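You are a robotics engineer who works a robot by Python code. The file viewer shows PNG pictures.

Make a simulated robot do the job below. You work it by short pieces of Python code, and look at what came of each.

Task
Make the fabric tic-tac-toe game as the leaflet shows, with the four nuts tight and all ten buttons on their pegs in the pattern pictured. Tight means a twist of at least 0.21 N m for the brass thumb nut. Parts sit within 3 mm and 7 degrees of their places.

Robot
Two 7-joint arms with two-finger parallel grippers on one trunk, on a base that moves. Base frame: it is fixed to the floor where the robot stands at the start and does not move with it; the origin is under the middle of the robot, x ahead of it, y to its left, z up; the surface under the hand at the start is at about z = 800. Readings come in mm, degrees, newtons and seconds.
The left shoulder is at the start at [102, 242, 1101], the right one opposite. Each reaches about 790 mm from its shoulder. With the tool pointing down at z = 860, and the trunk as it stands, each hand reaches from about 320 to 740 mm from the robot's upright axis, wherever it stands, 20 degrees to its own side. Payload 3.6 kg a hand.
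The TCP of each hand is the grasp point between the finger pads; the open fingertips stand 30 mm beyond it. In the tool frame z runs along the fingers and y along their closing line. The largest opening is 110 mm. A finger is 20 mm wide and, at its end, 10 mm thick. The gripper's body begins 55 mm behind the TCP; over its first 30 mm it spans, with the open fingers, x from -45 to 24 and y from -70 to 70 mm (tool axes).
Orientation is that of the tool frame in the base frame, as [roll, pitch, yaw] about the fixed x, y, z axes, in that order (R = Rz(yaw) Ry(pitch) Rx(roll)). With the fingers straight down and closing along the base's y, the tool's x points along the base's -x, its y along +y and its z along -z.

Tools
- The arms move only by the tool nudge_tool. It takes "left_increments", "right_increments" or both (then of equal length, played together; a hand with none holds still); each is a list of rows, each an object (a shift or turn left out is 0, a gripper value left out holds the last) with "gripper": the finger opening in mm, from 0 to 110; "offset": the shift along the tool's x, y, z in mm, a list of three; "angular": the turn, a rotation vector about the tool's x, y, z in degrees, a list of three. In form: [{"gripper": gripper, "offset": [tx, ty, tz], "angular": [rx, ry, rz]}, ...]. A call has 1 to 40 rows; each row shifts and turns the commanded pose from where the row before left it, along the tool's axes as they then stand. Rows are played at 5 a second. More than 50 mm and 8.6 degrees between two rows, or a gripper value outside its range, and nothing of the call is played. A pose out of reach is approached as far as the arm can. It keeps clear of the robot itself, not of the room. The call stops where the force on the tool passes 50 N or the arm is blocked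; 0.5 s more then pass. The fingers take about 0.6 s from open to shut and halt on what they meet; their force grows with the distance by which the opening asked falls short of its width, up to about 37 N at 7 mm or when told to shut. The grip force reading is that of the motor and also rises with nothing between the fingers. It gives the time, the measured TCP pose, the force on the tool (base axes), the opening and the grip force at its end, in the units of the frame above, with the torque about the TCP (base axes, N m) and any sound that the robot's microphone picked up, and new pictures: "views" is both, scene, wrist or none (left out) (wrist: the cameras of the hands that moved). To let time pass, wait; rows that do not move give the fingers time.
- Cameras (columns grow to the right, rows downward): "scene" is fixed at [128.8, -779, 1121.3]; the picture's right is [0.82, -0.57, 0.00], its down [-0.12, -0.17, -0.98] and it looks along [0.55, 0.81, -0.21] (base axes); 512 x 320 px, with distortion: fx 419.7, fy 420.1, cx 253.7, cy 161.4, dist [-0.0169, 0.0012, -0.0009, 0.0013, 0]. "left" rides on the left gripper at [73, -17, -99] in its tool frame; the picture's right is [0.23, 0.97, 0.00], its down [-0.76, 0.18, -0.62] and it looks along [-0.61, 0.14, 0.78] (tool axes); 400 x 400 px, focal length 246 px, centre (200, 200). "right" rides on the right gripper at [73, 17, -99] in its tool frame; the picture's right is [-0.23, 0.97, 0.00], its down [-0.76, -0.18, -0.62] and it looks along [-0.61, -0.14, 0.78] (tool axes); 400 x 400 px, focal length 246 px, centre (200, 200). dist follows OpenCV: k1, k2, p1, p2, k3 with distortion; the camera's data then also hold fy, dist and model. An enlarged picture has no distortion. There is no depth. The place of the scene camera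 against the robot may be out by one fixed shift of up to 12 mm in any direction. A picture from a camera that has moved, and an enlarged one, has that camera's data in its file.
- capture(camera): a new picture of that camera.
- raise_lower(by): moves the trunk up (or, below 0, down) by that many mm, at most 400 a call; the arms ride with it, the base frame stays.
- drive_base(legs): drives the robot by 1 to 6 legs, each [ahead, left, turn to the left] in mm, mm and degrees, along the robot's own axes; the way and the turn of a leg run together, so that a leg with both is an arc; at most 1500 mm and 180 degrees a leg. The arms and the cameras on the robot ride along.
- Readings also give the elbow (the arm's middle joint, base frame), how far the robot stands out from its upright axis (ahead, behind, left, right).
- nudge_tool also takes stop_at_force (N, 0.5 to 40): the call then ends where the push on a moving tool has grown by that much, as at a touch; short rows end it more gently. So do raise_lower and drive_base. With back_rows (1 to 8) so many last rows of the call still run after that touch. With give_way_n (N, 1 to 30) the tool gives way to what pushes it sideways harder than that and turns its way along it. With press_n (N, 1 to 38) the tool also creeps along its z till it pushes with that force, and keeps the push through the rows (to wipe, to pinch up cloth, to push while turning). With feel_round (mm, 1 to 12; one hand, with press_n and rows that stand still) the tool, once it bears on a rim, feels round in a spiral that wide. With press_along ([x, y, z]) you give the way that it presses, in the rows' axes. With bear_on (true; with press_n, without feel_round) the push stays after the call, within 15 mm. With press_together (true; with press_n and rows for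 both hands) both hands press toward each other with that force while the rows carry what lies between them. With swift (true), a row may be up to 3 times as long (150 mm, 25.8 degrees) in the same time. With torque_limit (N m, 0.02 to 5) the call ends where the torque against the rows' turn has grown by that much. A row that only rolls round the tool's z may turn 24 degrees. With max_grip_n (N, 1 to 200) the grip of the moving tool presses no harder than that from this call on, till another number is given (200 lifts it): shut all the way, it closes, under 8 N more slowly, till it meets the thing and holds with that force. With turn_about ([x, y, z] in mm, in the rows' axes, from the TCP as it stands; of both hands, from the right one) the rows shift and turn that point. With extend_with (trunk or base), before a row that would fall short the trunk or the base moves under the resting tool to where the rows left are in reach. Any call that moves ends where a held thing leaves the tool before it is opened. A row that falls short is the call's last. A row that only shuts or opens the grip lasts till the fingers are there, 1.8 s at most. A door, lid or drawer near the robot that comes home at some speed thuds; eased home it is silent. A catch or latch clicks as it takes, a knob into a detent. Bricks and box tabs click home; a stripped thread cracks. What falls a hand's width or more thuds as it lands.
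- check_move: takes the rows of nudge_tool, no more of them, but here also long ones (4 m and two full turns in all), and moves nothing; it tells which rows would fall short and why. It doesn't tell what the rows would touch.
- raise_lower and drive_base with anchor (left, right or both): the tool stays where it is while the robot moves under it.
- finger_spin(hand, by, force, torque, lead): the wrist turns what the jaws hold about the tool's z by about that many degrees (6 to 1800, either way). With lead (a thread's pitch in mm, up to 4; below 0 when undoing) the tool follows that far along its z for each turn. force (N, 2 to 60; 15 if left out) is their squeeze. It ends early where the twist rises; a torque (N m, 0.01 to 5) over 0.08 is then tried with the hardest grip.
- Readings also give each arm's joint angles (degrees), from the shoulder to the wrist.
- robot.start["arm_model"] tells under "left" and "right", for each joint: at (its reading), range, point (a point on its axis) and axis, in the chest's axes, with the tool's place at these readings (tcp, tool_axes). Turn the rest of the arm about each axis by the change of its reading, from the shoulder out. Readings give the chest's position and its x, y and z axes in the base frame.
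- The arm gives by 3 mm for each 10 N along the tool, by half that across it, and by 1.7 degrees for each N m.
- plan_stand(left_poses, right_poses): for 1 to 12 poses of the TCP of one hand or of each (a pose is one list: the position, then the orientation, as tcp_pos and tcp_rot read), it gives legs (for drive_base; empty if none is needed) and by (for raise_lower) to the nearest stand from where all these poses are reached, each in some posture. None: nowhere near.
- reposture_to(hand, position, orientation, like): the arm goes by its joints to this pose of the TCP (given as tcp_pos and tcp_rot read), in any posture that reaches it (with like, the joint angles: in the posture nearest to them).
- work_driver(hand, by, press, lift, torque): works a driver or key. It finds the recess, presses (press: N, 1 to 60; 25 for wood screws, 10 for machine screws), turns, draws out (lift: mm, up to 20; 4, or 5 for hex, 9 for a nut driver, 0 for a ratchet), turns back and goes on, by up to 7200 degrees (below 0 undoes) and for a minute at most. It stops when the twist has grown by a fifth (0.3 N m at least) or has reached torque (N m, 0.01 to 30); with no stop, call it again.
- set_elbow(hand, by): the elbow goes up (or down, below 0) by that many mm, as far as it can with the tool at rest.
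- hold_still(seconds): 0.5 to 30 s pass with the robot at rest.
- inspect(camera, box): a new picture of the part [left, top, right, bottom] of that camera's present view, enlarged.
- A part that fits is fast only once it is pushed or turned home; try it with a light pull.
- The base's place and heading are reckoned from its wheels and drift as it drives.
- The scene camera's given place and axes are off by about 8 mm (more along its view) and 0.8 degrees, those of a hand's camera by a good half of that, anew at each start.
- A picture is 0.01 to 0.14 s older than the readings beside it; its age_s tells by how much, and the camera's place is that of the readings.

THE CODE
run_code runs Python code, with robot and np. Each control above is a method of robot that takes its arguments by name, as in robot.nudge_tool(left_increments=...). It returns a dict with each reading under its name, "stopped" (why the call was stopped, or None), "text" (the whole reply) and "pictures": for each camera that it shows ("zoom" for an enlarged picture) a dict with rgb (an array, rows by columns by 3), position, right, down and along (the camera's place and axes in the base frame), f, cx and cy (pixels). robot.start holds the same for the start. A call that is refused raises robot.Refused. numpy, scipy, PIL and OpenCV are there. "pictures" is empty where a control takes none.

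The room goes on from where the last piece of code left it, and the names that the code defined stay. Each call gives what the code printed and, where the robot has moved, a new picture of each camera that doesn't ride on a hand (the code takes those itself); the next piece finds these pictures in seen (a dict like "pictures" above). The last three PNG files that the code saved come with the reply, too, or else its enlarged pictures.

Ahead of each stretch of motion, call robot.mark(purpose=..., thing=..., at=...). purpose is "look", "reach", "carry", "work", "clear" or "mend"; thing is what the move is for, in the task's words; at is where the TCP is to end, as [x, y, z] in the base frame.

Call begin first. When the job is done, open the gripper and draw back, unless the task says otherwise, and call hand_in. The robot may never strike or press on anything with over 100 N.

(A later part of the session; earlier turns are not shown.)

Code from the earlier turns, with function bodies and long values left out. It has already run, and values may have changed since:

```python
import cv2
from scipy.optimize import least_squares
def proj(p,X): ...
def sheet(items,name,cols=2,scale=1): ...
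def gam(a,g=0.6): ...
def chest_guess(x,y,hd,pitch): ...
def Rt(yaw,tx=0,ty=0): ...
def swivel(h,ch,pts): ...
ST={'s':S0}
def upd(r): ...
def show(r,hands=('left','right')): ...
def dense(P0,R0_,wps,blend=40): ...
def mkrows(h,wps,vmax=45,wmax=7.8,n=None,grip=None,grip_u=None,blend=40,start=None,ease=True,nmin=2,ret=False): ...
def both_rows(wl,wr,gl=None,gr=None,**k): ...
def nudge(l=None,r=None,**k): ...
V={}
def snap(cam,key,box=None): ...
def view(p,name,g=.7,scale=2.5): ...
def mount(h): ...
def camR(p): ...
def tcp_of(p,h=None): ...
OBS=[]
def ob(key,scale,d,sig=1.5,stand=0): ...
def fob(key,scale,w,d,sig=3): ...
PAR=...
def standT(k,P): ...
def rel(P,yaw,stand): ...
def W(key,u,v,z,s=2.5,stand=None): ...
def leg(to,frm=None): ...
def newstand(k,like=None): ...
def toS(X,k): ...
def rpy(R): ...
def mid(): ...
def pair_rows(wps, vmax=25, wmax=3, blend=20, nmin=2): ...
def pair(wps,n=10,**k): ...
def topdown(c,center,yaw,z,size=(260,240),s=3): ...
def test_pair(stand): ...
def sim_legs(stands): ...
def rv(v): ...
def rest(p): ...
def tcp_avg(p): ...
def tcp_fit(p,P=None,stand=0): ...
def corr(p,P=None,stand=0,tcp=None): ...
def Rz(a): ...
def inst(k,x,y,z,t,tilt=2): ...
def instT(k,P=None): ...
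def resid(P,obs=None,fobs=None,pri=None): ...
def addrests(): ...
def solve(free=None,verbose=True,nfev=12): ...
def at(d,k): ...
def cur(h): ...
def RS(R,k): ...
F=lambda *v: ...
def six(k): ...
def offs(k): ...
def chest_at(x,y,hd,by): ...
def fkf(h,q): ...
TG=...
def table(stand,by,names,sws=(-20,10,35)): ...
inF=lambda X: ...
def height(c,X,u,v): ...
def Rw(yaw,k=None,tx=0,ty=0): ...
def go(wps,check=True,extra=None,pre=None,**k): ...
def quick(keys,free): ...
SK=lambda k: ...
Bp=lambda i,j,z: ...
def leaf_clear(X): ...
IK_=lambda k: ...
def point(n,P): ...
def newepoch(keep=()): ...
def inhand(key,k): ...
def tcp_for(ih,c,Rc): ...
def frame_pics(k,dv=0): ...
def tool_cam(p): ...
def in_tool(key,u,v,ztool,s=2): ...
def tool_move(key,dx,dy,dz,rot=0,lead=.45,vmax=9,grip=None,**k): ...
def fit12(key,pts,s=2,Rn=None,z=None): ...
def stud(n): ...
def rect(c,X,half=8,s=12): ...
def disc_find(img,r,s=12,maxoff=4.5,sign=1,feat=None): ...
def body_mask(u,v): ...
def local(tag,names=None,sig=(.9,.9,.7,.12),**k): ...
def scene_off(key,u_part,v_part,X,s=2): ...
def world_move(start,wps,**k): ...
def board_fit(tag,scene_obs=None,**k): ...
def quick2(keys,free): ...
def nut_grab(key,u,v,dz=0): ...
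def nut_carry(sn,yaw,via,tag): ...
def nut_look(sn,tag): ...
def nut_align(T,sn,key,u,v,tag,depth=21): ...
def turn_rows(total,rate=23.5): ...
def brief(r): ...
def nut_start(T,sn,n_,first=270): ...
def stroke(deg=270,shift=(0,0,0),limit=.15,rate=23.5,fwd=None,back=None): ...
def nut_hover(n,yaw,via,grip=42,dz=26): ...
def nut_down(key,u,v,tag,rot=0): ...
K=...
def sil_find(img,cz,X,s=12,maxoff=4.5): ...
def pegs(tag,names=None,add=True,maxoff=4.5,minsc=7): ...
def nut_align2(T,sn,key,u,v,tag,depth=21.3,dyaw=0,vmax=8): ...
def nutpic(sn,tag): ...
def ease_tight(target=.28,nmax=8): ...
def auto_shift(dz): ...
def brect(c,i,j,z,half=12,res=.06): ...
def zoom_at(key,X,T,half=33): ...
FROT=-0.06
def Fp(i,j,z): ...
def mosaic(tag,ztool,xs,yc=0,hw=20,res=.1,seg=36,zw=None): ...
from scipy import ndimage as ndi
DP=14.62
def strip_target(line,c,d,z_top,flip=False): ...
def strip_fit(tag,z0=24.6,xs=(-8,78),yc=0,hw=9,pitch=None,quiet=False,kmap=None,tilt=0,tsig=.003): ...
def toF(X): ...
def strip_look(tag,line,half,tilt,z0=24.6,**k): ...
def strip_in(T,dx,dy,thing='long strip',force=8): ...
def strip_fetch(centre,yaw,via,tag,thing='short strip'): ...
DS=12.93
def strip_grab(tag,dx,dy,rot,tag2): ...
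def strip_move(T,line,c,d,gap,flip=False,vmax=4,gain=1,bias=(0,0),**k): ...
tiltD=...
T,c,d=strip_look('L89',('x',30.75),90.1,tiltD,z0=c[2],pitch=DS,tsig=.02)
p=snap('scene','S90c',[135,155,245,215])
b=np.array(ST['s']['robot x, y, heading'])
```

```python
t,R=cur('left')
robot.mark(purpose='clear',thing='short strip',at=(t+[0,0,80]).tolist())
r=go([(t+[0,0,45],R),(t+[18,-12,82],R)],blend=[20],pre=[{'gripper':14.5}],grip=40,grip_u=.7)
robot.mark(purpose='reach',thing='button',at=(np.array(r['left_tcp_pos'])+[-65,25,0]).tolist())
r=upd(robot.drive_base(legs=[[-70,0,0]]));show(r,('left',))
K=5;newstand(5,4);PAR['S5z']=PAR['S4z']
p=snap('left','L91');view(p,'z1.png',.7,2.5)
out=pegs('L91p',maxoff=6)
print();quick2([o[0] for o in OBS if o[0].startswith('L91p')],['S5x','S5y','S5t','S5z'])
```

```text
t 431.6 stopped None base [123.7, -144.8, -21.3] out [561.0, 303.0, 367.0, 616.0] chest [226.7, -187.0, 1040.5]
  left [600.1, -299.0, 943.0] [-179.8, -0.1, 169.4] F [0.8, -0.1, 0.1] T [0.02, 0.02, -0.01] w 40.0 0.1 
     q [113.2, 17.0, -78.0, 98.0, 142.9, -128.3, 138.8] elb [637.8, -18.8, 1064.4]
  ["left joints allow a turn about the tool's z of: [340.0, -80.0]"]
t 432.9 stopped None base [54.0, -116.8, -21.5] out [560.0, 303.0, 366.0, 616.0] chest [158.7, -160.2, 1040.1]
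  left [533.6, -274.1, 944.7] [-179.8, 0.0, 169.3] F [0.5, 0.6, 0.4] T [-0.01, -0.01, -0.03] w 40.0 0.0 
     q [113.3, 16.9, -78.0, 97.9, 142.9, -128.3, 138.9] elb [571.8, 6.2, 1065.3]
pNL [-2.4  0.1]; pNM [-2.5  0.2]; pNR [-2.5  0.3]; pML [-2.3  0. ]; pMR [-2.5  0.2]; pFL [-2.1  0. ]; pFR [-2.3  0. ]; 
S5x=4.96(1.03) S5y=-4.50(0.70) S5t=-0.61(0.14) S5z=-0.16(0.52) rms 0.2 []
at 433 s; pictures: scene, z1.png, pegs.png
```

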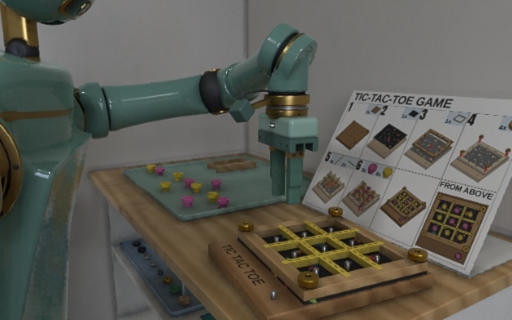

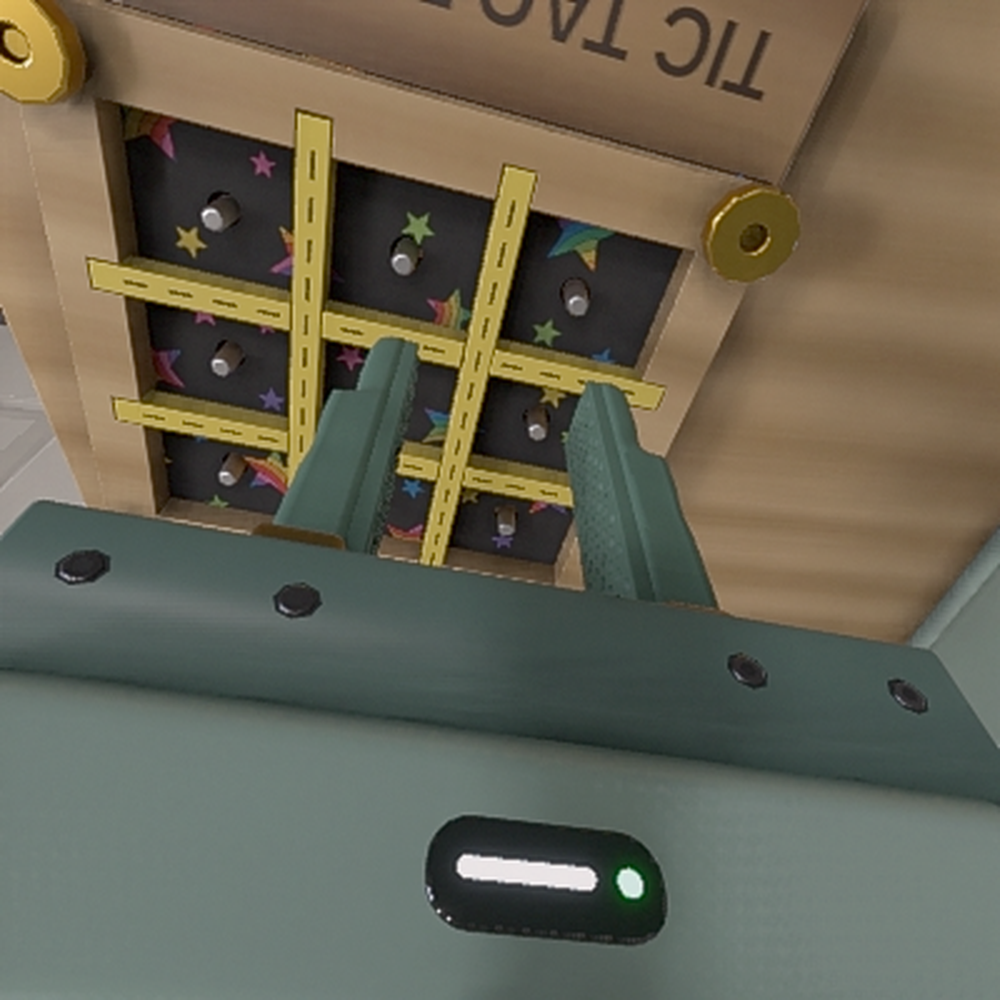

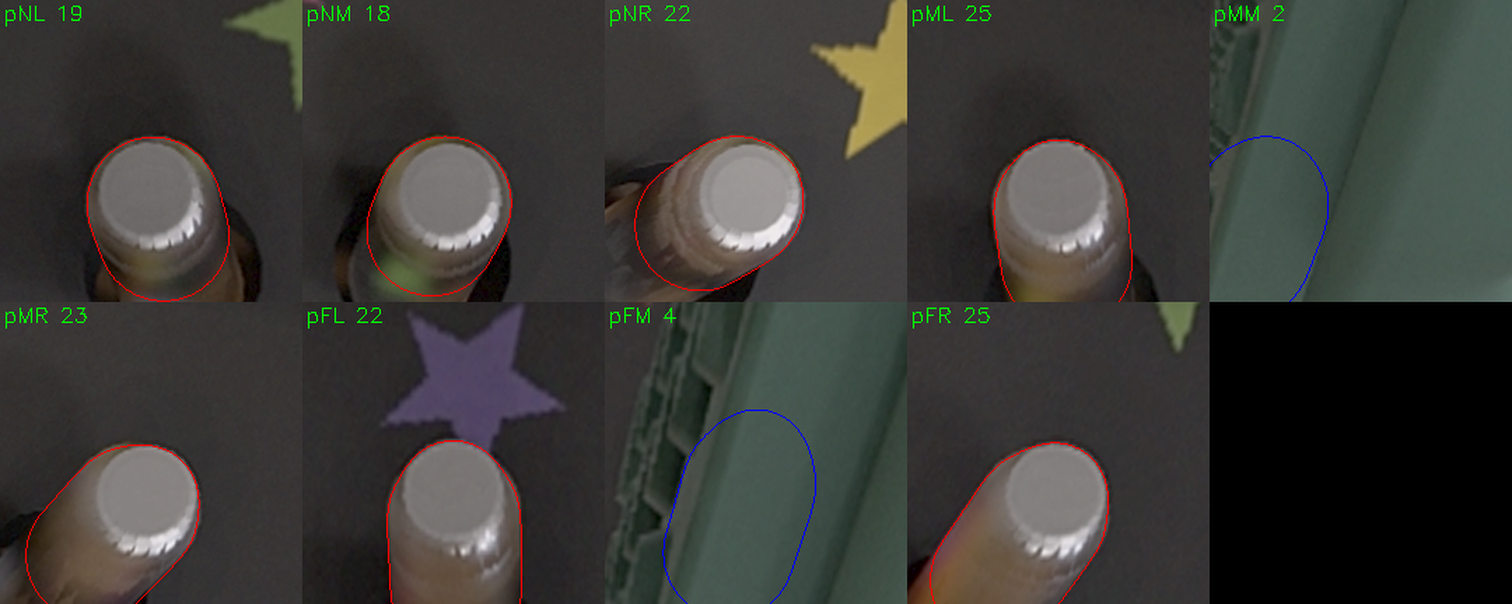

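```python
SP={'A':[26.9,0.2,90.,DP],'B':[-26.5,-0.3,90.,DP],'C':[0.2,-30.7,0.,DS],'D':[-0.2,31.0,0.,DS]}
ZD=843.9
def dash_pt(s,k,sp=None):
    x,y,a,p=(sp or SP)[s];return Fp(x+k*p*np.cos(np.radians(a)),y+k*p*np.sin(np.radians(a)),ZD)
DK=[(s,k) for s in 'AB' for k in range(-6,7) if abs(k)!=2]+[(s,k) for s in 'CD' for k in range(-6,7)]
def dashes(tag,T0=None,maxoff=4.0,draw=True):
    base=snap('left',tag);T0=T0 or tcp_fit(base,stand=K);cb=corr(base,tcp=T0);tiles={};out=[];ims=[]
    res=.1;hx,hy=6.5+maxoff,3+maxoff;a=np.arange(-hx,hx,res)+res/2;b=np.arange(-hy,hy,res)+res/2;A,B=np.meshgrid(a,b)
    ta=np.arange(-6.5,6.5,res)+res/2;tb=np.arange(-3,3,res)+res/2;TA,TB=np.meshgrid(ta,tb)
    tm=cv2.GaussianBlur((1-((abs(TA)<3.97)&(abs(TB)<.7))).astype(np.float32),(0,0),1.5)
    for s,k in DK:
        X=dash_pt(s,k)
        if (X-cb['position'])@cb['along']<20: continue
        u,v=proj(cb,X)
        if not body_mask(u,v) or u<12 or u>388 or v<10: continue
        ij=(int(np.clip((u-25)//75,0,4)),int(np.clip((v-25)//75,0,2)))
        if ij not in tiles:
            u0=min(ij[0]*75,275);v0=ij[1]*75;tiles[ij]=tag+'t%d%d'%ij;snap('left',tiles[ij],[u0,v0,u0+125,v0+125])
        cz=corr(V[tiles[ij]],tcp=T0);Rr=Rz(PAR['bt']+FROT+SP[s][2])
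        G=np.stack([A,B,0*A],-1)@Rr.T+X;q=proj(cz,G).astype(np.float32)-.5
        im=cv2.remap(cz['rgb'],q[...,0],q[...,1],cv2.INTER_CUBIC);g=im[...,0].astype(np.float32)
        m=cv2.matchTemplate(g,tm,cv2.TM_CCOEFF_NORMED);i,j=np.unravel_index(m.argmax(),m.shape);sc=m[i,j]
        if sc<.82 or min(i,j)<1 or i>m.shape[0]-2 or j>m.shape[1]-2: continue
        px=im[i:i+12,j:j+tm.shape[1]].reshape(-1,3).mean(0)
        if px[0]-px[2]<.3*px[0]: continue
        di=.5*(m[i-1,j]-m[i+1,j])/(m[i-1,j]-2*m[i,j]+m[i+1,j]);dj=.5*(m[i,j-1]-m[i,j+1])/(m[i,j-1]-2*m[i,j]+m[i,j+1])
        off=np.array([(j+dj)*res-maxoff,(i+di)*res-maxoff,0]);out.append((tiles[ij],s,k,proj(cz,X+Rr@off),Rr@off,sc))
    return out,T0
T=local('L91q')
out,_=dashes('L91d',T)
for s in 'ABCD':
    print(s,[(k,np.round(Rz(-PAR['bt'])@o,2)[:2].tolist(),round(float(sc),2)) for _,s_,k,q,o,sc in out if s_==s])
```

```text
pNL [-0.2 -0. ]; pNM [-0.1  0. ]; pNR [-0.1  0. ]; pML [ 0. -0.]; pMR [-0.  0.]; pFL [ 0.2 -0. ]; pFR [ 0.2 -0. ]; 
 corr [0.17, -0.02, -0.05, 0.0, 0.04, -0.01] res [0.2, 0.5, -0.1, 0.2, -0.1, 0.2, 0.3, -0.2, -0.2, -0.0, 0.3, -0.4, -0.1, -0.5]
A [(-6, [0.03, -0.15], 0.99), (-5, [0.03, -0.14], 0.99), (-4, [0.02, -0.16], 0.99), (-3, [0.02, -0.12], 0.99), (1, [0.0, 0.54], 0.89), (3, [-0.01, -0.12], 0.98), (4, [-0.0, -0.18], 0.98), (5, [-0.01, -0.15], 0.98)]
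B [(-6, [-0.26, 0.22], 0.98), (-5, [-0.26, 0.21], 0.98), (-4, [-0.27, 0.18], 0.98), (-3, [-0.27, 0.17], 0.99), (-1, [-0.28, 0.16], 0.99), (3, [-0.3, 0.18], 0.99), (4, [-0.3, 0.18], 0.99)]
C [(-6, [0.22, -0.13], 0.98), (-5, [0.21, -0.13], 0.98), (-4, [0.21, -0.14], 0.98), (-3, [0.18, -0.14], 0.98), (-2, [0.17, -0.14], 0.98), (-1, [0.16, -0.14], 0.98), (0, [0.15, -0.15], 0.98), (1, [0.15, -0.14], 0.98), (2, [0.03, -0.19], 0.83)]
D [(-6, [0.1, -0.08], 0.98), (-5, [0.09, -0.07], 0.98), (-4, [0.07, -0.06], 0.98), (-3, [0.07, -0.05], 0.98), (-2, [0.07, -0.05], 0.98), (-1, [0.06, -0.04], 0.98), (0, [0.04, -0.02], 0.98), (1, [0.07, -0.01], 0.98), (2, [0.04, 0.0], 0.98), (3, [0.04, 0.0], 0.98), (4, [0.05, 0.01], 0.98), (5, [0.04, 0.02], 0.98)]
at 433 s; pictures: pegs.png
```

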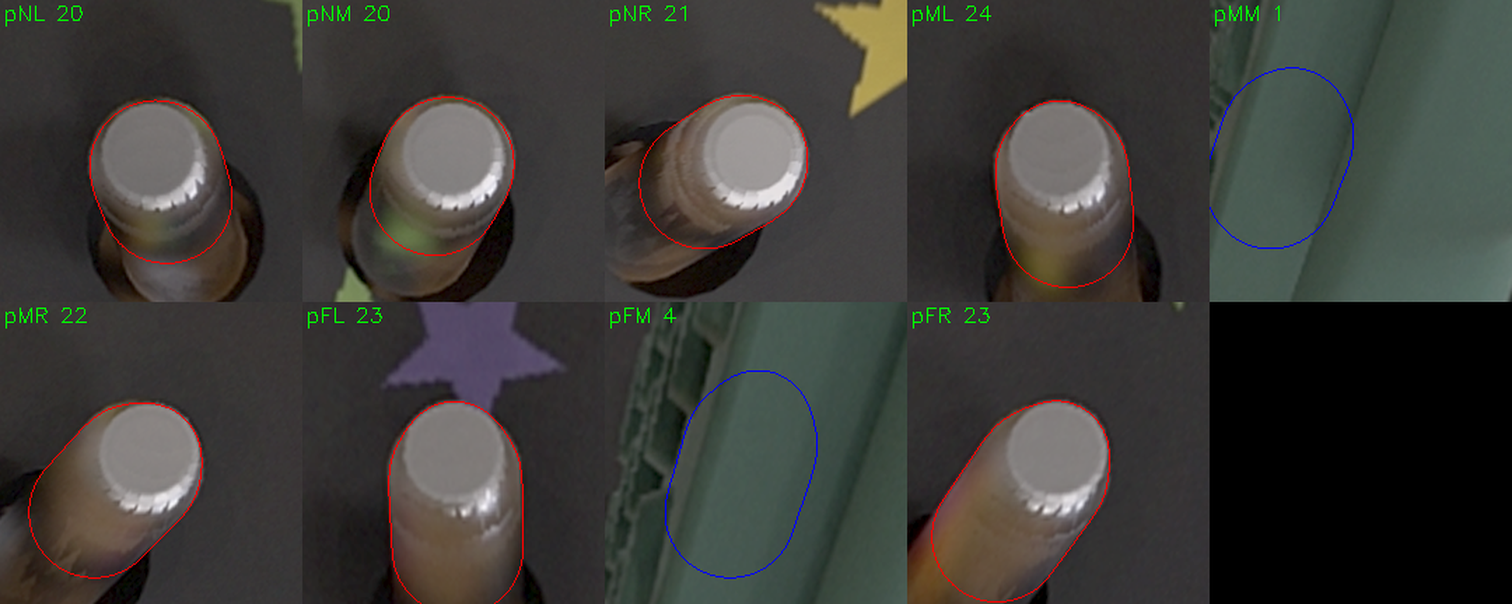

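```python
for s in 'ABCD':
    o=np.median([Rz(-PAR['bt'])@o for _,s_,k,q,o,sc in out if s_==s and sc>.95],0);SP[s][0]+=o[0];SP[s][1]+=o[1]
print(SP)
def dlocal(tag,T0=None,quiet=False,maxoff=4.0):
    base=snap('left',tag);Tr=tcp_fit(base,stand=K)
    out,_=dashes(tag,T0 or Tr,maxoff);out=[o for o in out if o[5]>.93];t0,R0_=Tr
    def T(x): return t0+x[:3],rv(x[3:])@R0_
    def f(x):
        r=[x[0]/2,x[1]/2,x[2]/1.0,x[3]/.15,x[4]/.15,x[5]/.25]
        for key,s,k,q,o,sc in out: r+=list((proj(corr(V[key],tcp=T(x)),dash_pt(s,k))-q)/.5)
        return np.array(r)
    s=least_squares(f,np.zeros(6),loss='soft_l1')
    if not quiet: print(' dashes',{a:sum(o[1]==a for o in out) for a in 'ABCD'},'corr',np.round(s.x,2).tolist(),'rms px %.2f'%(s.fun[6:].std()*.5 if out else -1))
    return T(s.x),len(out)
T2,n=dlocal('L91e');print(T[0],rpy(T[1]),T2[0],rpy(T2[1]))
BN=['Y1','Y2','Y3','Y4','Y5','P1','P2','P3','P4','P5'];tiles=[]
for n in BN:
    X=point(n,PAR);u,v=proj(corr(V['sall']),X);p=snap('scene','S91'+n,[u-12,v-7.5,u+12,v+7.5])
    im,G=rect(corr(p),X,half=18,s=8);im=gam(im,.7).copy();cv2.putText(im,n,(2,14),0,.5,(255,255,255),1);tiles.append(im)
sheet(tiles,'z1.png',cols=5)
```

```text
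{'A': [np.float64(26.9242597397153), np.float64(0.05412629348967857), 90.0, 14.62], 'B': [np.float64(-26.774240060125923), np.float64(-0.1221065706112198), 90.0, 14.62], 'C': [np.float64(0.3777814980742546), np.float64(-30.839193101740193), 0.0, 12.93], 'D': [np.float64(-0.13458742527230774), np.float64(30.971361386536543), 0.0, 12.93]}
 dashes {'A': 7, 'B': 7, 'C': 8, 'D': 12} corr [0.14, 0.01, -0.01, -0.0, 0.03, -0.02] rms px 0.06
[ 535.5 -277.4  944.5] [-179.79, -0.06, 168.72] [ 535.5 -277.4  944.5] [-179.79, -0.05, 168.71]
at 433 s; pictures: z1.png
```

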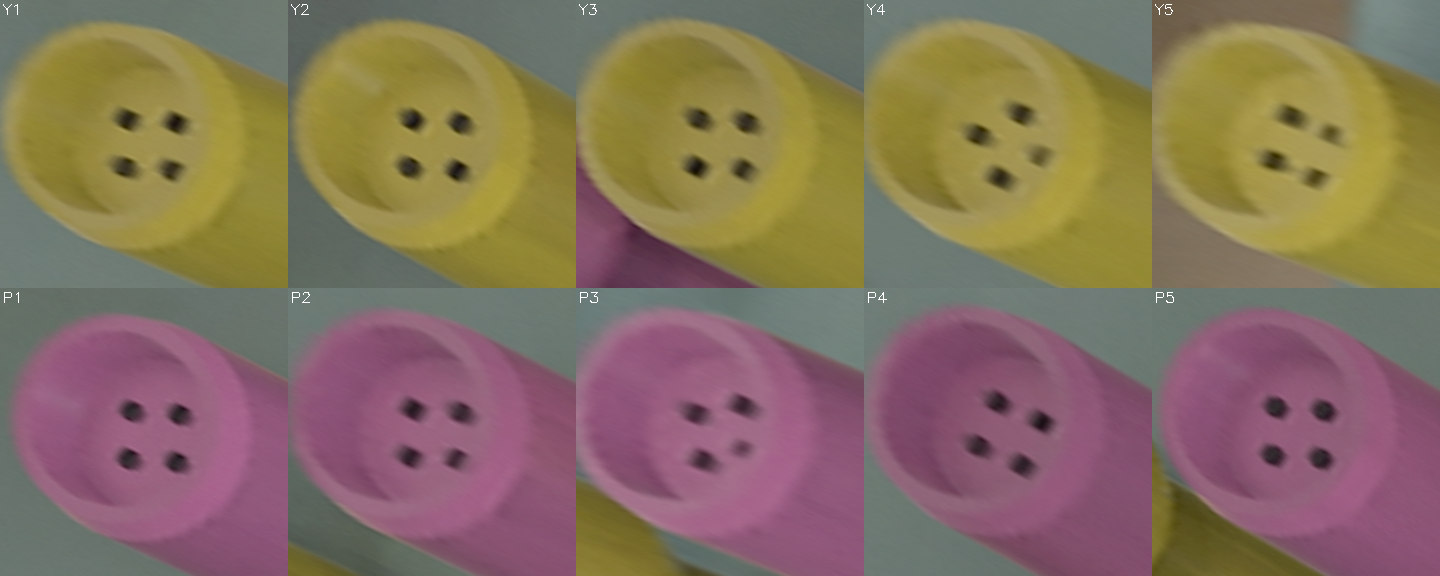

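```python
CMD=[T2[0].copy(),T2[1].copy()]
def integ(rows):
    for row in rows:
        CMD[0]=CMD[0]+CMD[1]@np.array(row.get('offset',[0,0,0]),float);CMD[1]=CMD[1]@rv(row.get('angular',[0,0,0]))
def cn(rows,check=False,**k):
    if check:
        t=robot.check_move(left_increments=rows)['text']
        if not t.startswith('every'): print('NOT MOVED:',t);return None
    r=nudge(rows,**k);integ(rows);brief(r)
    if r['stopped']: print('CMD is lost')
    return r
TAIL=[4.5,1.8,.7]
def cgo(wps,pre=None,**k):
    wps=list(wps);last=wps[-1];wps[-1]=(np.array(last[0])+[0,0,sum(TAIL)],)+tuple(last[1:])
    rows=(pre or [])+mkrows('left',wps,start=(CMD[0],CMD[1]),**k)+[{'offset':[0,0,z]} for z in TAIL]
    return cn(rows,check=True)
HS=6.0
def holes(tag,c0,half=9,show_=False):
    """button holes near tool point c0 (hole plane): returns centre in that plane, angle about tool z, spacing"""
    base=snap('left',tag);cb=tool_cam(base);u,v=proj(cb,np.array(c0,float));u0=int(np.clip(u-40,0,320));v0=int(np.clip(v-40,0,320))
    p=snap('left',tag+'z',[u0,v0,u0+80,v0+80]);cz=tool_cam(p);res=.05;H=18
    a=np.arange(-H,H,res)+res/2;X,Y=np.meshgrid(a+c0[0],a+c0[1]);q=proj(cz,np.stack([X,Y,0*X+c0[2]],-1)).astype(np.float32)-.5
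    im=cv2.remap(p['rgb'],q[...,0],q[...,1],cv2.INTER_CUBIC);g=cv2.GaussianBlur(im[...,0].astype(np.float32),(0,0),2)
    ref=cv2.morphologyEx(g,cv2.MORPH_CLOSE,cv2.getStructuringElement(cv2.MORPH_ELLIPSE,(65,65)));dark=g<.68*ref
    L,n=ndi.label(dark);pts=[]
    for k,sl in enumerate(ndi.find_objects(L)):
        h,w=(sl[0].stop-sl[0].start)*res,(sl[1].stop-sl[1].start)*res;m=L==k+1
        if 1.4<w<3.2 and 1.4<h<3.2 and m.sum()*res*res>.6*w*h: pts.append([X[m].mean(),Y[m].mean()])
    import itertools;best=None
    for comb in itertools.combinations(pts,4):
        P=np.array(comb);c=P.mean(0);z=(P-c)@[1,1j];rr=abs(z);ang=np.angle((z**4).sum())/4
        zz=z*np.exp(-1j*ang);e=np.abs(zz-rr.mean()*np.exp(1j*np.round(np.angle(zz)/(np.pi/2))*np.pi/2)).max()
        if 3.7<rr.mean()<4.8 and len(set(np.round(np.angle(zz)/(np.pi/2)).astype(int)%4))==4 and (best is None or e<best[0]): best=(e,c,(np.degrees(ang)+90)%90-45,rr.mean()*2**.5)
    im=gam(im,.7).copy()
    if best is not None and best[0]<.35:
        e,c,ang,sp=best;cv2.circle(im,(int((c[0]-c0[0]+H)/res),int((c[1]-c0[1]+H)/res)),int(14/res),(255,255,255),1)
        HIM[0]=im;return np.array([c[0],c[1],c0[2]]),ang,sp
    HIM[0]=im;return None
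HIM=[None];ZH=826.1
BP={n:point(n,PAR) for n in BN}
X=BP['P1'];hv=np.array([X[0],X[1],ZH+44])
robot.mark(purpose='reach',thing='pink button',at=toS(hv-[0,0,18],K).tolist())
r=cgo([(np.array([545,-60,935.]),Rt(173)),(hv+[0,0,40],Rt(177)),(hv,)],blend=[80,25],grip=40)
if r:
    t,R=tcp_fit(snap('left','L92'),stand=K);print('read',t,rpy(R),'cmd',CMD[0],rpy(CMD[1]))
    print(holes('L92',R.T@(X-t)));sheet([HIM[0]],'z2.png',cols=1);view(V['L92'],'z1.png',.7,2)
```

```text
t 435.9 [530.4, 81.6, 869.3] [179.8, 0.2, 177.6] F [-0.8, -0.1, -1.2] T [0.02, -0.04, -0.02] w 40.0 0.0 j [132.8, -115.3, 105.3] elb [399.9, 338.5, 1037.5]  []
read [536.2  77.7 869. ] [179.86, 0.18, 177.06] cmd [536.2  77.6 870.1] [-180.0, 0.0, 177.0]
(array([ 0.6,  1.1, 42.8]), np.float64(0.6731075850588937), np.float64(5.931894097670447))
at 436 s; pictures: scene, z2.png, z1.png
```

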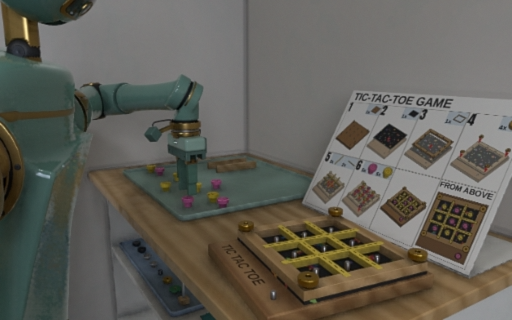

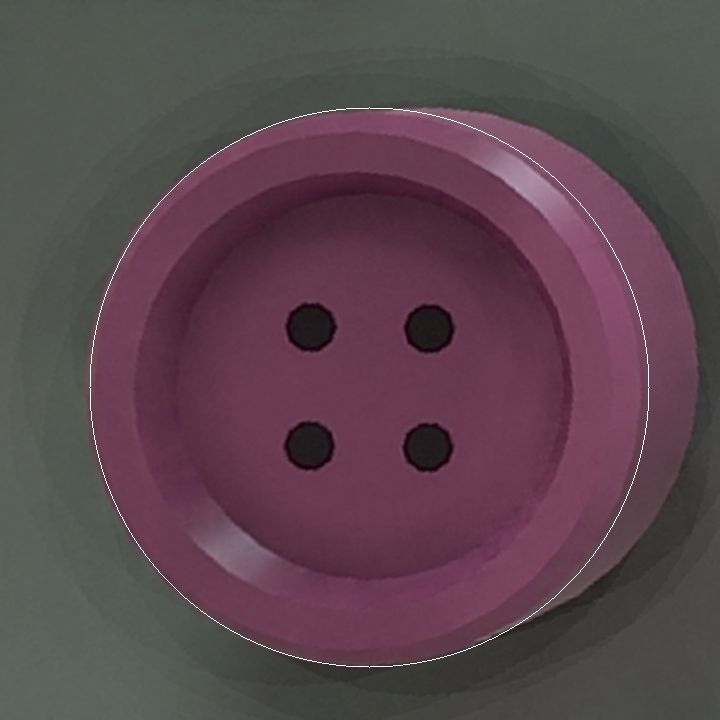

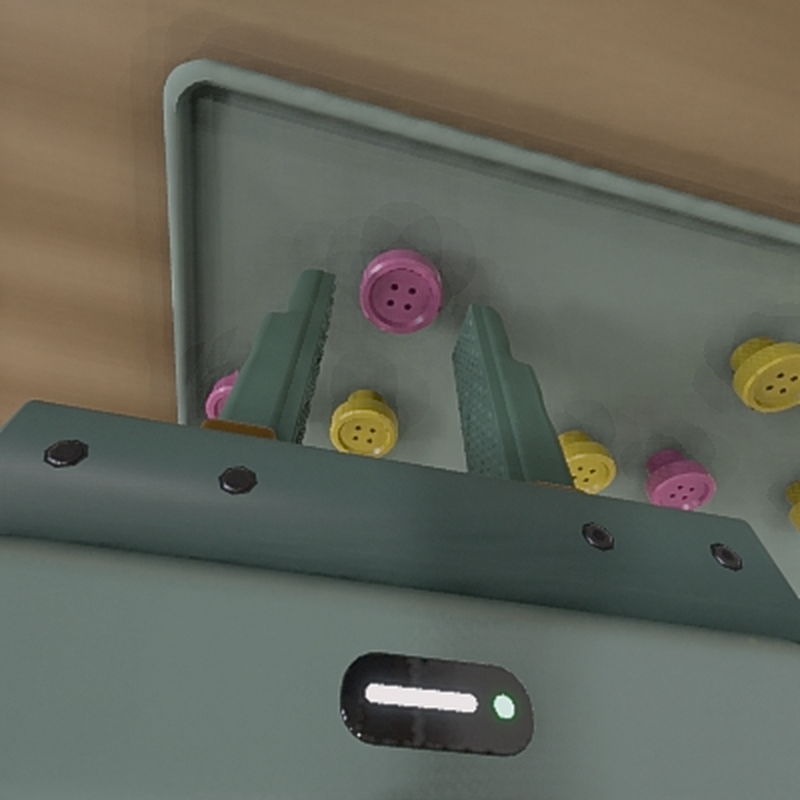

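```python
HS=5.94;HZ=25.4;STEM=19.5
def btn_grab(c,tag,vmax=8):
    dz=c[2]-HZ;R=CMD[1];p=CMD[0]+R@[c[0],c[1],0]
    if dz>6: rows=mkrows('left',[(p+R@[0,0,dz*.5],R),(p+R@[0,0,dz],)],start=(CMD[0],R),vmax=vmax,blend=4)
    else: rows=[{'offset':[float(c[0]),float(c[1]),float(dz)]}]
    rows[-1]['gripper']=33
    r=cn(rows+[{'gripper':0}])
    h=holes(tag,[0,0,HZ]);print('in hand',h);return h
def depth_fix(h,w=.6):
    c,ang,sp=h;o=tool_cam(V['L92'])['position'];s=1+w*(HS/sp-1);return o+(c-o)*s
def btn_carry(h,peg,yaw0,via,gap=4,thing='button'):
    c=depth_fix(h);X=point(peg,PAR)
    yaw=PAR['bt']+h[1];yaw+=90*np.round((yaw0-yaw)/90);R=Rt(yaw)
    P=X+[0,0,gap]-R@(c+[0,0,STEM])
    robot.mark(purpose='carry',thing=thing,at=toS(P-[0,0,gap+11],K).tolist())
    top=np.array([P[0],P[1],max(932,P[2]+24)]);t=CMD[0]
    mid=(t+top)/2;mid[2]=936
    Rm=Rt(rpy(CMD[1])[2]+((yaw-rpy(CMD[1])[2]+180)%360-180)/2)
    return cgo([(t+[0,0,58],),(mid+via,Rm),(top,R),(P,)],blend=[32,100,22])
h=btn_grab(np.array([0.6,1.1,42.8]),'L93')
if h:
    r=btn_carry(h,'p10',169,[0,0,0],gap=32,thing='pink button')
    T=local('L94p');X=point('p10',PAR);print('cmd',CMD[0],rpy(CMD[1]),'seen',T[0],rpy(T[1]),'peg in tool',T[1].T@(X-T[0]))
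    h=holes('L94',[0,0,HZ]);print(h);view(V['L94'],'z1.png',.7,2.5)
    view(snap('left','L94b',[165,105,235,175]),'z2.png',.7,2)
```

```text
t 437.3 [529.5, 82.2, 853.2] [179.7, 0.1, 177.6] F [-0.9, -0.7, 0.7] T [0.06, 0.0, 0.03] w 26.0 36.7 j [127.7, -111.3, 103.0] elb [399.1, 341.0, 1034.2]  []
in hand (array([-0.4, -0.5, 25.4]), np.float64(0.7116871744326119), np.float64(5.912973748714813))
t 441.3 [433.9, -376.8, 913.3] [179.9, 0.1, 170.1] F [0.5, -0.1, 0.4] T [0.0, 0.0, 0.01] w 25.9 36.9 j [135.7, -118.9, 145.8] elb [529.5, -103.5, 1070.2]  []
pNL [-0.3 -1. ]; pNR [-0.4 -1.2]; p10 [-0.5 -0.9]; 
 corr [0.55, 0.93, -0.08, 0.0, 0.0, 0.09] res [-0.1, 0.1, 0.5, -0.2, -0.3, 0.1]
cmd [ 433.9 -377.9  913.5] [-180.0, 0.0, 169.36] seen [ 435.1 -378.2  913.7] [179.93, 0.13, 169.62] peg in tool [ 0.8 -0.4 77.4]
(array([-0.4, -0.5, 25.4]), np.float64(0.7063258765128708), np.float64(5.921613542054777))
at 441 s; pictures: scene, pegs.png, z1.png, z2.png
```

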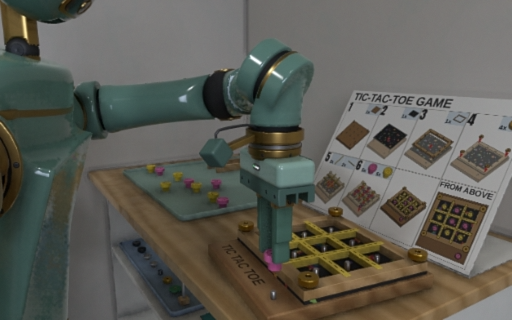

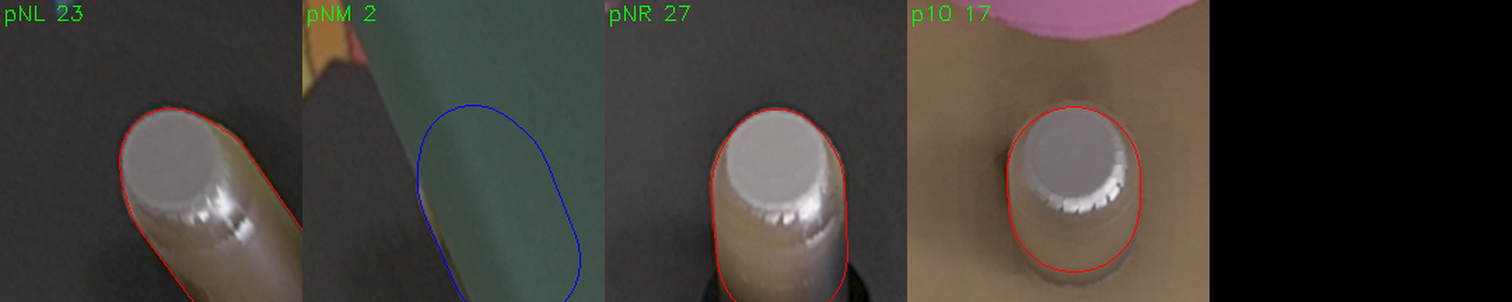

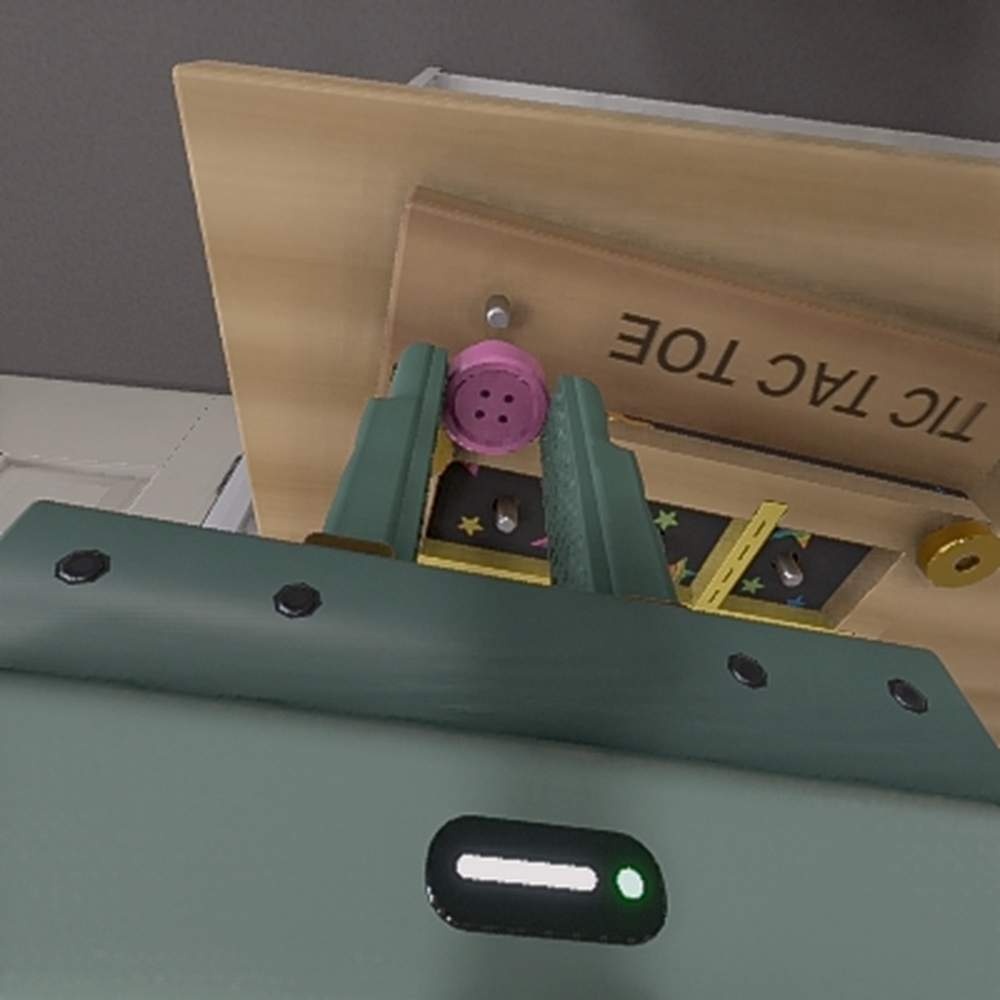

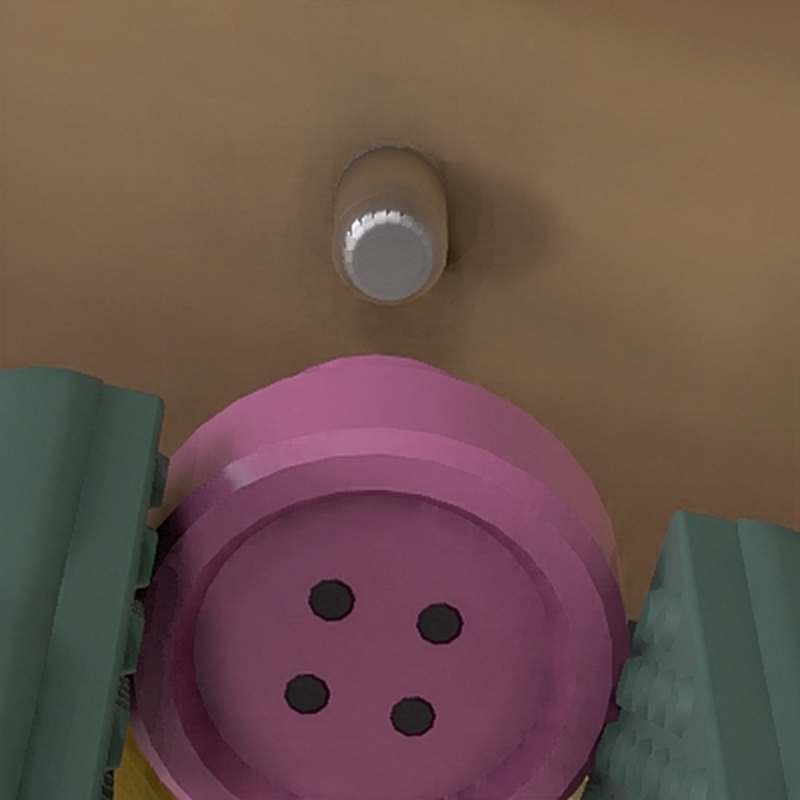

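```python
pg=in_tool('L94b',389,260,77.4);c=depth_fix(h);print(pg,c)
dxy=(pg-c)[:2];R=CMD[1];p=CMD[0]+R@[dxy[0],dxy[1],0]
rows=mkrows('left',[(p+R@[0,0,14],R),(p+R@[0,0,27.5],)],start=(CMD[0],R),vmax=10,blend=4)+[{'offset':[0,0,1.8]},{'offset':[0,0,.7]}]
r=cn(rows)
def pegpic(peg,tag,dz=8):
    X=point(peg,PAR);u,v=proj(corr(V['sall']),X+[0,0,dz]);view(snap('scene',tag,[u-26,v-16,u+26,v+16]),'z2.png',.7,2)
pegpic('p10','S95')
```

```text
[ 0.5 -0.4 77.4] [-0.6 -0.4 25.6]
t 443.0 [433.2, -374.1, 883.5] [180.0, 0.1, 170.1] F [0.0, 0.0, 0.2] T [-0.02, -0.01, 0.0] w 25.9 36.8 j [130.9, -117.7, 145.9] elb [535.4, -100.3, 1046.1]  []
at 443 s; pictures: scene, z2.png
```

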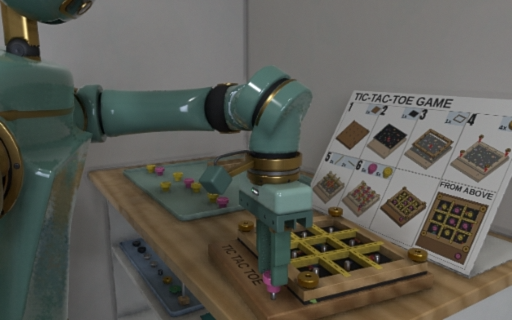

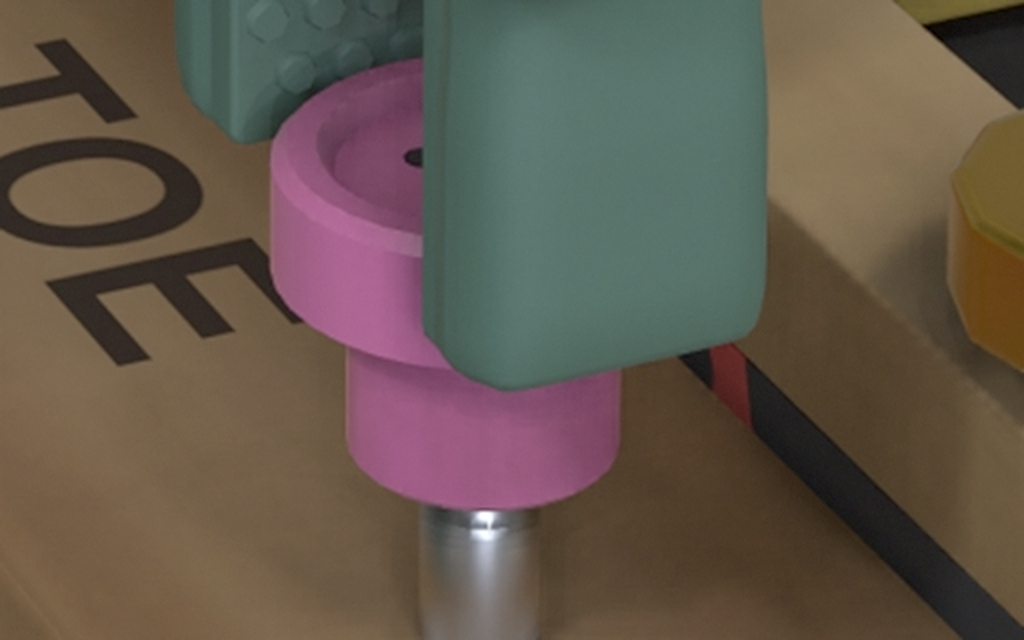

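```python
robot.mark(purpose='work',thing='pink button',at=(np.array(ST['s']['left_tcp_pos'])-[0,0,13]).tolist())
z0=cur('left')[0][2]
r=nudge([{'offset':[0,0,0]}]*6,press_n=7);brief(r);print('sank',z0-cur('left')[0][2])
pegpic('p10','S96');print(holes('L96',[0,0,HZ]))
```

```text
t 444.5 [433.6, -376.0, 870.7] [180.0, 0.1, 170.2] F [-0.7, -2.9, 4.7] T [-0.09, 0.01, 0.02] w 25.9 36.7 j [128.8, -116.7, 145.4] elb [530.9, -104.2, 1038.1]  []
sank 12.579318468784095
(array([-0.4, -0.5, 25.4]), np.float64(0.7587555517016398), np.float64(5.917708509200661))
at 445 s; pictures: scene, z2.png
```

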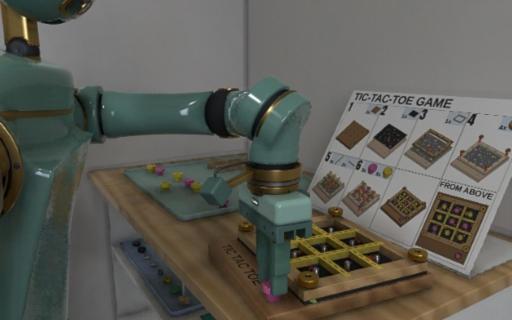

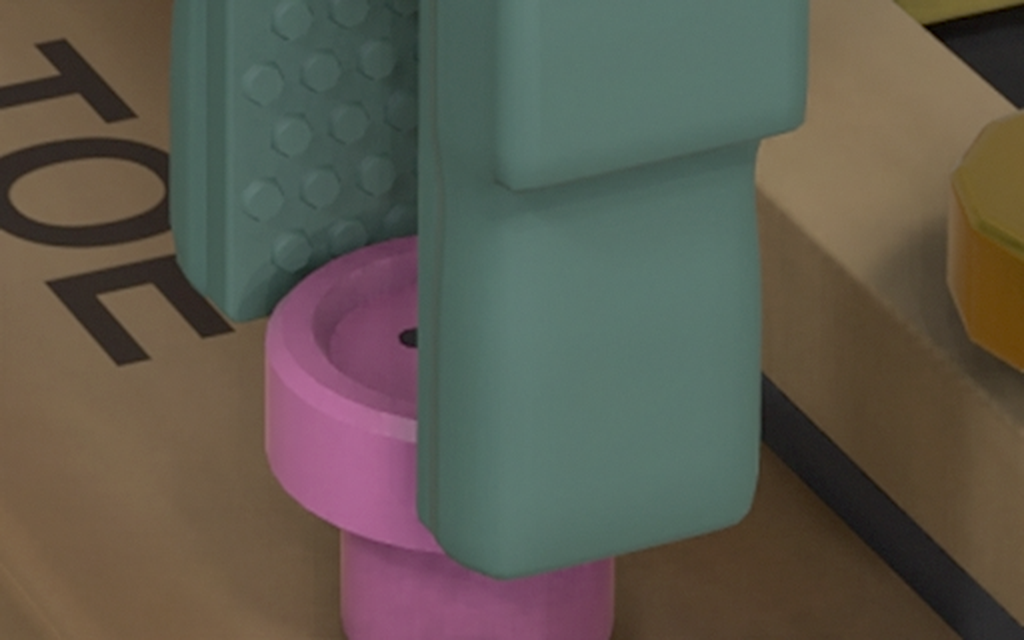

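```python
pegpic('p10','S97a',dz=-3);import shutil;shutil.copy('z2.png','z1.png')
r=nudge([{'offset':[0,0,0]}]*4,press_n=18);brief(r)
pegpic('p10','S97b',dz=-3);print(holes('L97',[0,0,HZ]))
```

```text
t 445.6 [433.5, -376.3, 870.5] [-179.9, 0.2, 170.1] F [-0.8, 0.0, 19.5] T [0.06, -0.04, -0.01] w 26.0 37.3 j [128.5, -116.5, 145.2] elb [533.3, -104.0, 1036.5]  []
(array([-0.5, -0.2, 25.4]), np.float64(0.8827295951031005), np.float64(5.9258953978804385))
at 446 s; pictures: scene, z1.png, z2.png
```

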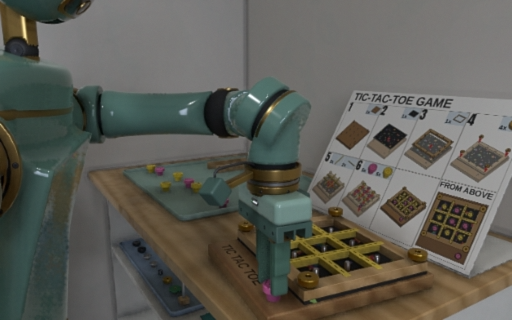

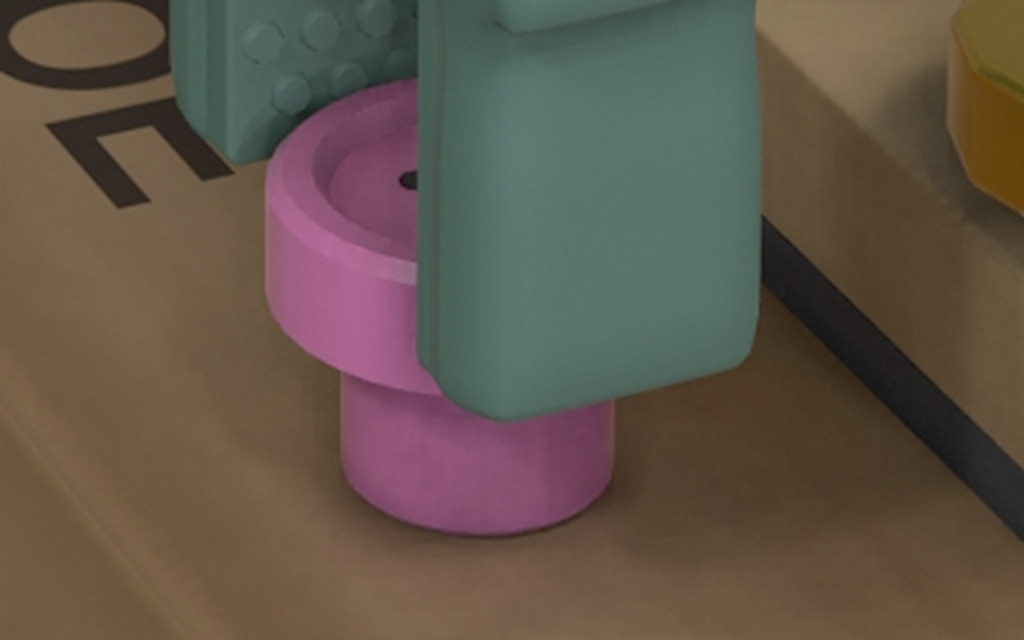

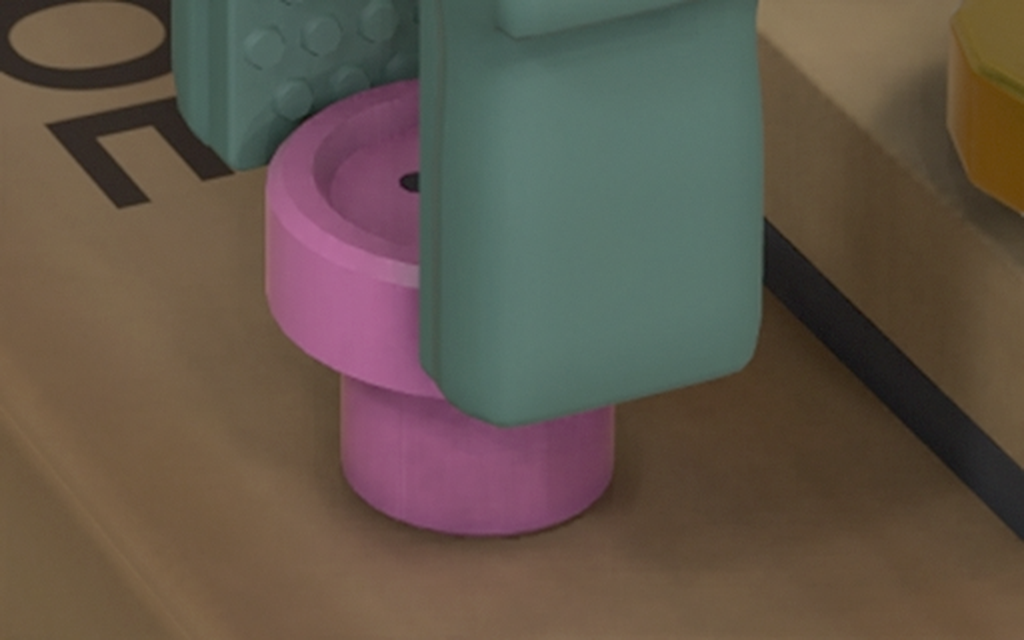

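```python
r=nudge([{'offset':[0,0,-1.6]},{'offset':[0,0,0]},{'offset':[0,0,0]}]);brief(r);print(r.get('left_mean force'))
pegpic('p10','S98',dz=-3)
```

```text
t 446.2 [433.4, -376.3, 870.5] [-179.8, 0.2, 170.1] F [0.2, -1.7, 14.2] T [-0.02, -0.03, 0.01] w 25.9 37.1 j [128.5, -116.3, 145.3] elb [531.9, -106.9, 1038.2]  []
[0.83, -2.59, 13.75]
at 446 s; pictures: scene, z2.png
```

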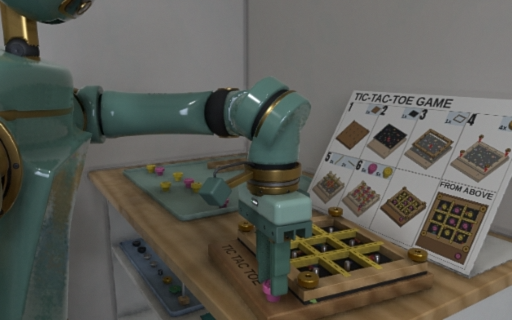

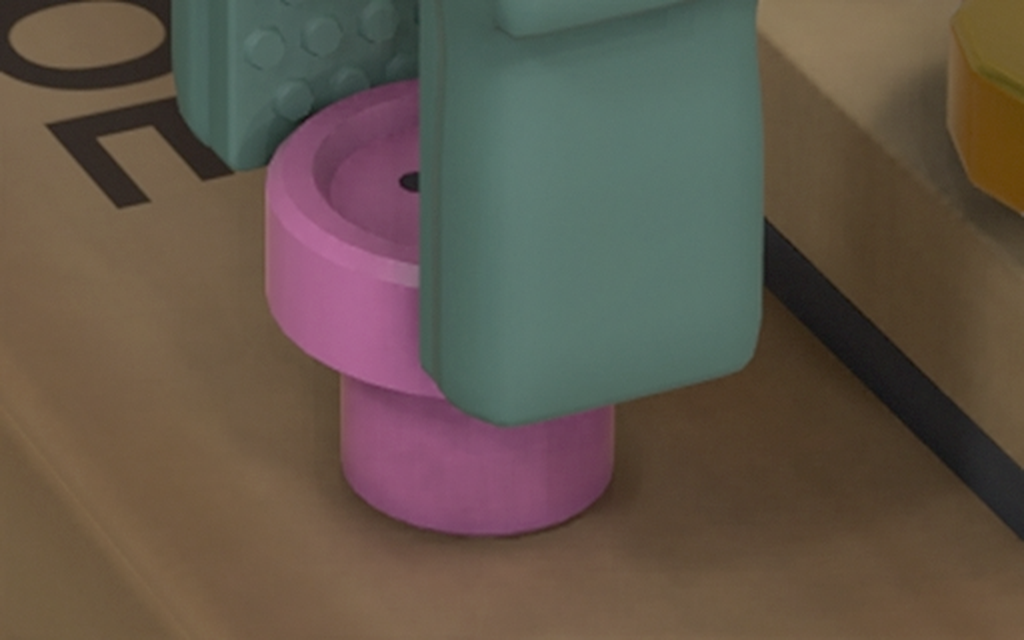

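```python
r=nudge([{'offset':[0,0,-3.6]},{'offset':[0,0,-1.6]},{'offset':[0,0,0]},{'offset':[0,0,0]}]);brief(r);print(r.get('left_mean force'))
pegpic('p10','S99',dz=-3)
```

```text
t 447.1 [433.4, -376.4, 870.5] [180.0, 0.1, 170.1] F [0.1, -1.3, 3.4] T [-0.02, -0.06, 0.01] w 25.9 36.7 j [128.7, -116.3, 145.3] elb [531.9, -103.4, 1038.8]  []
[0.55, -0.77, 4.07]
at 447 s; pictures: scene, z2.png
```

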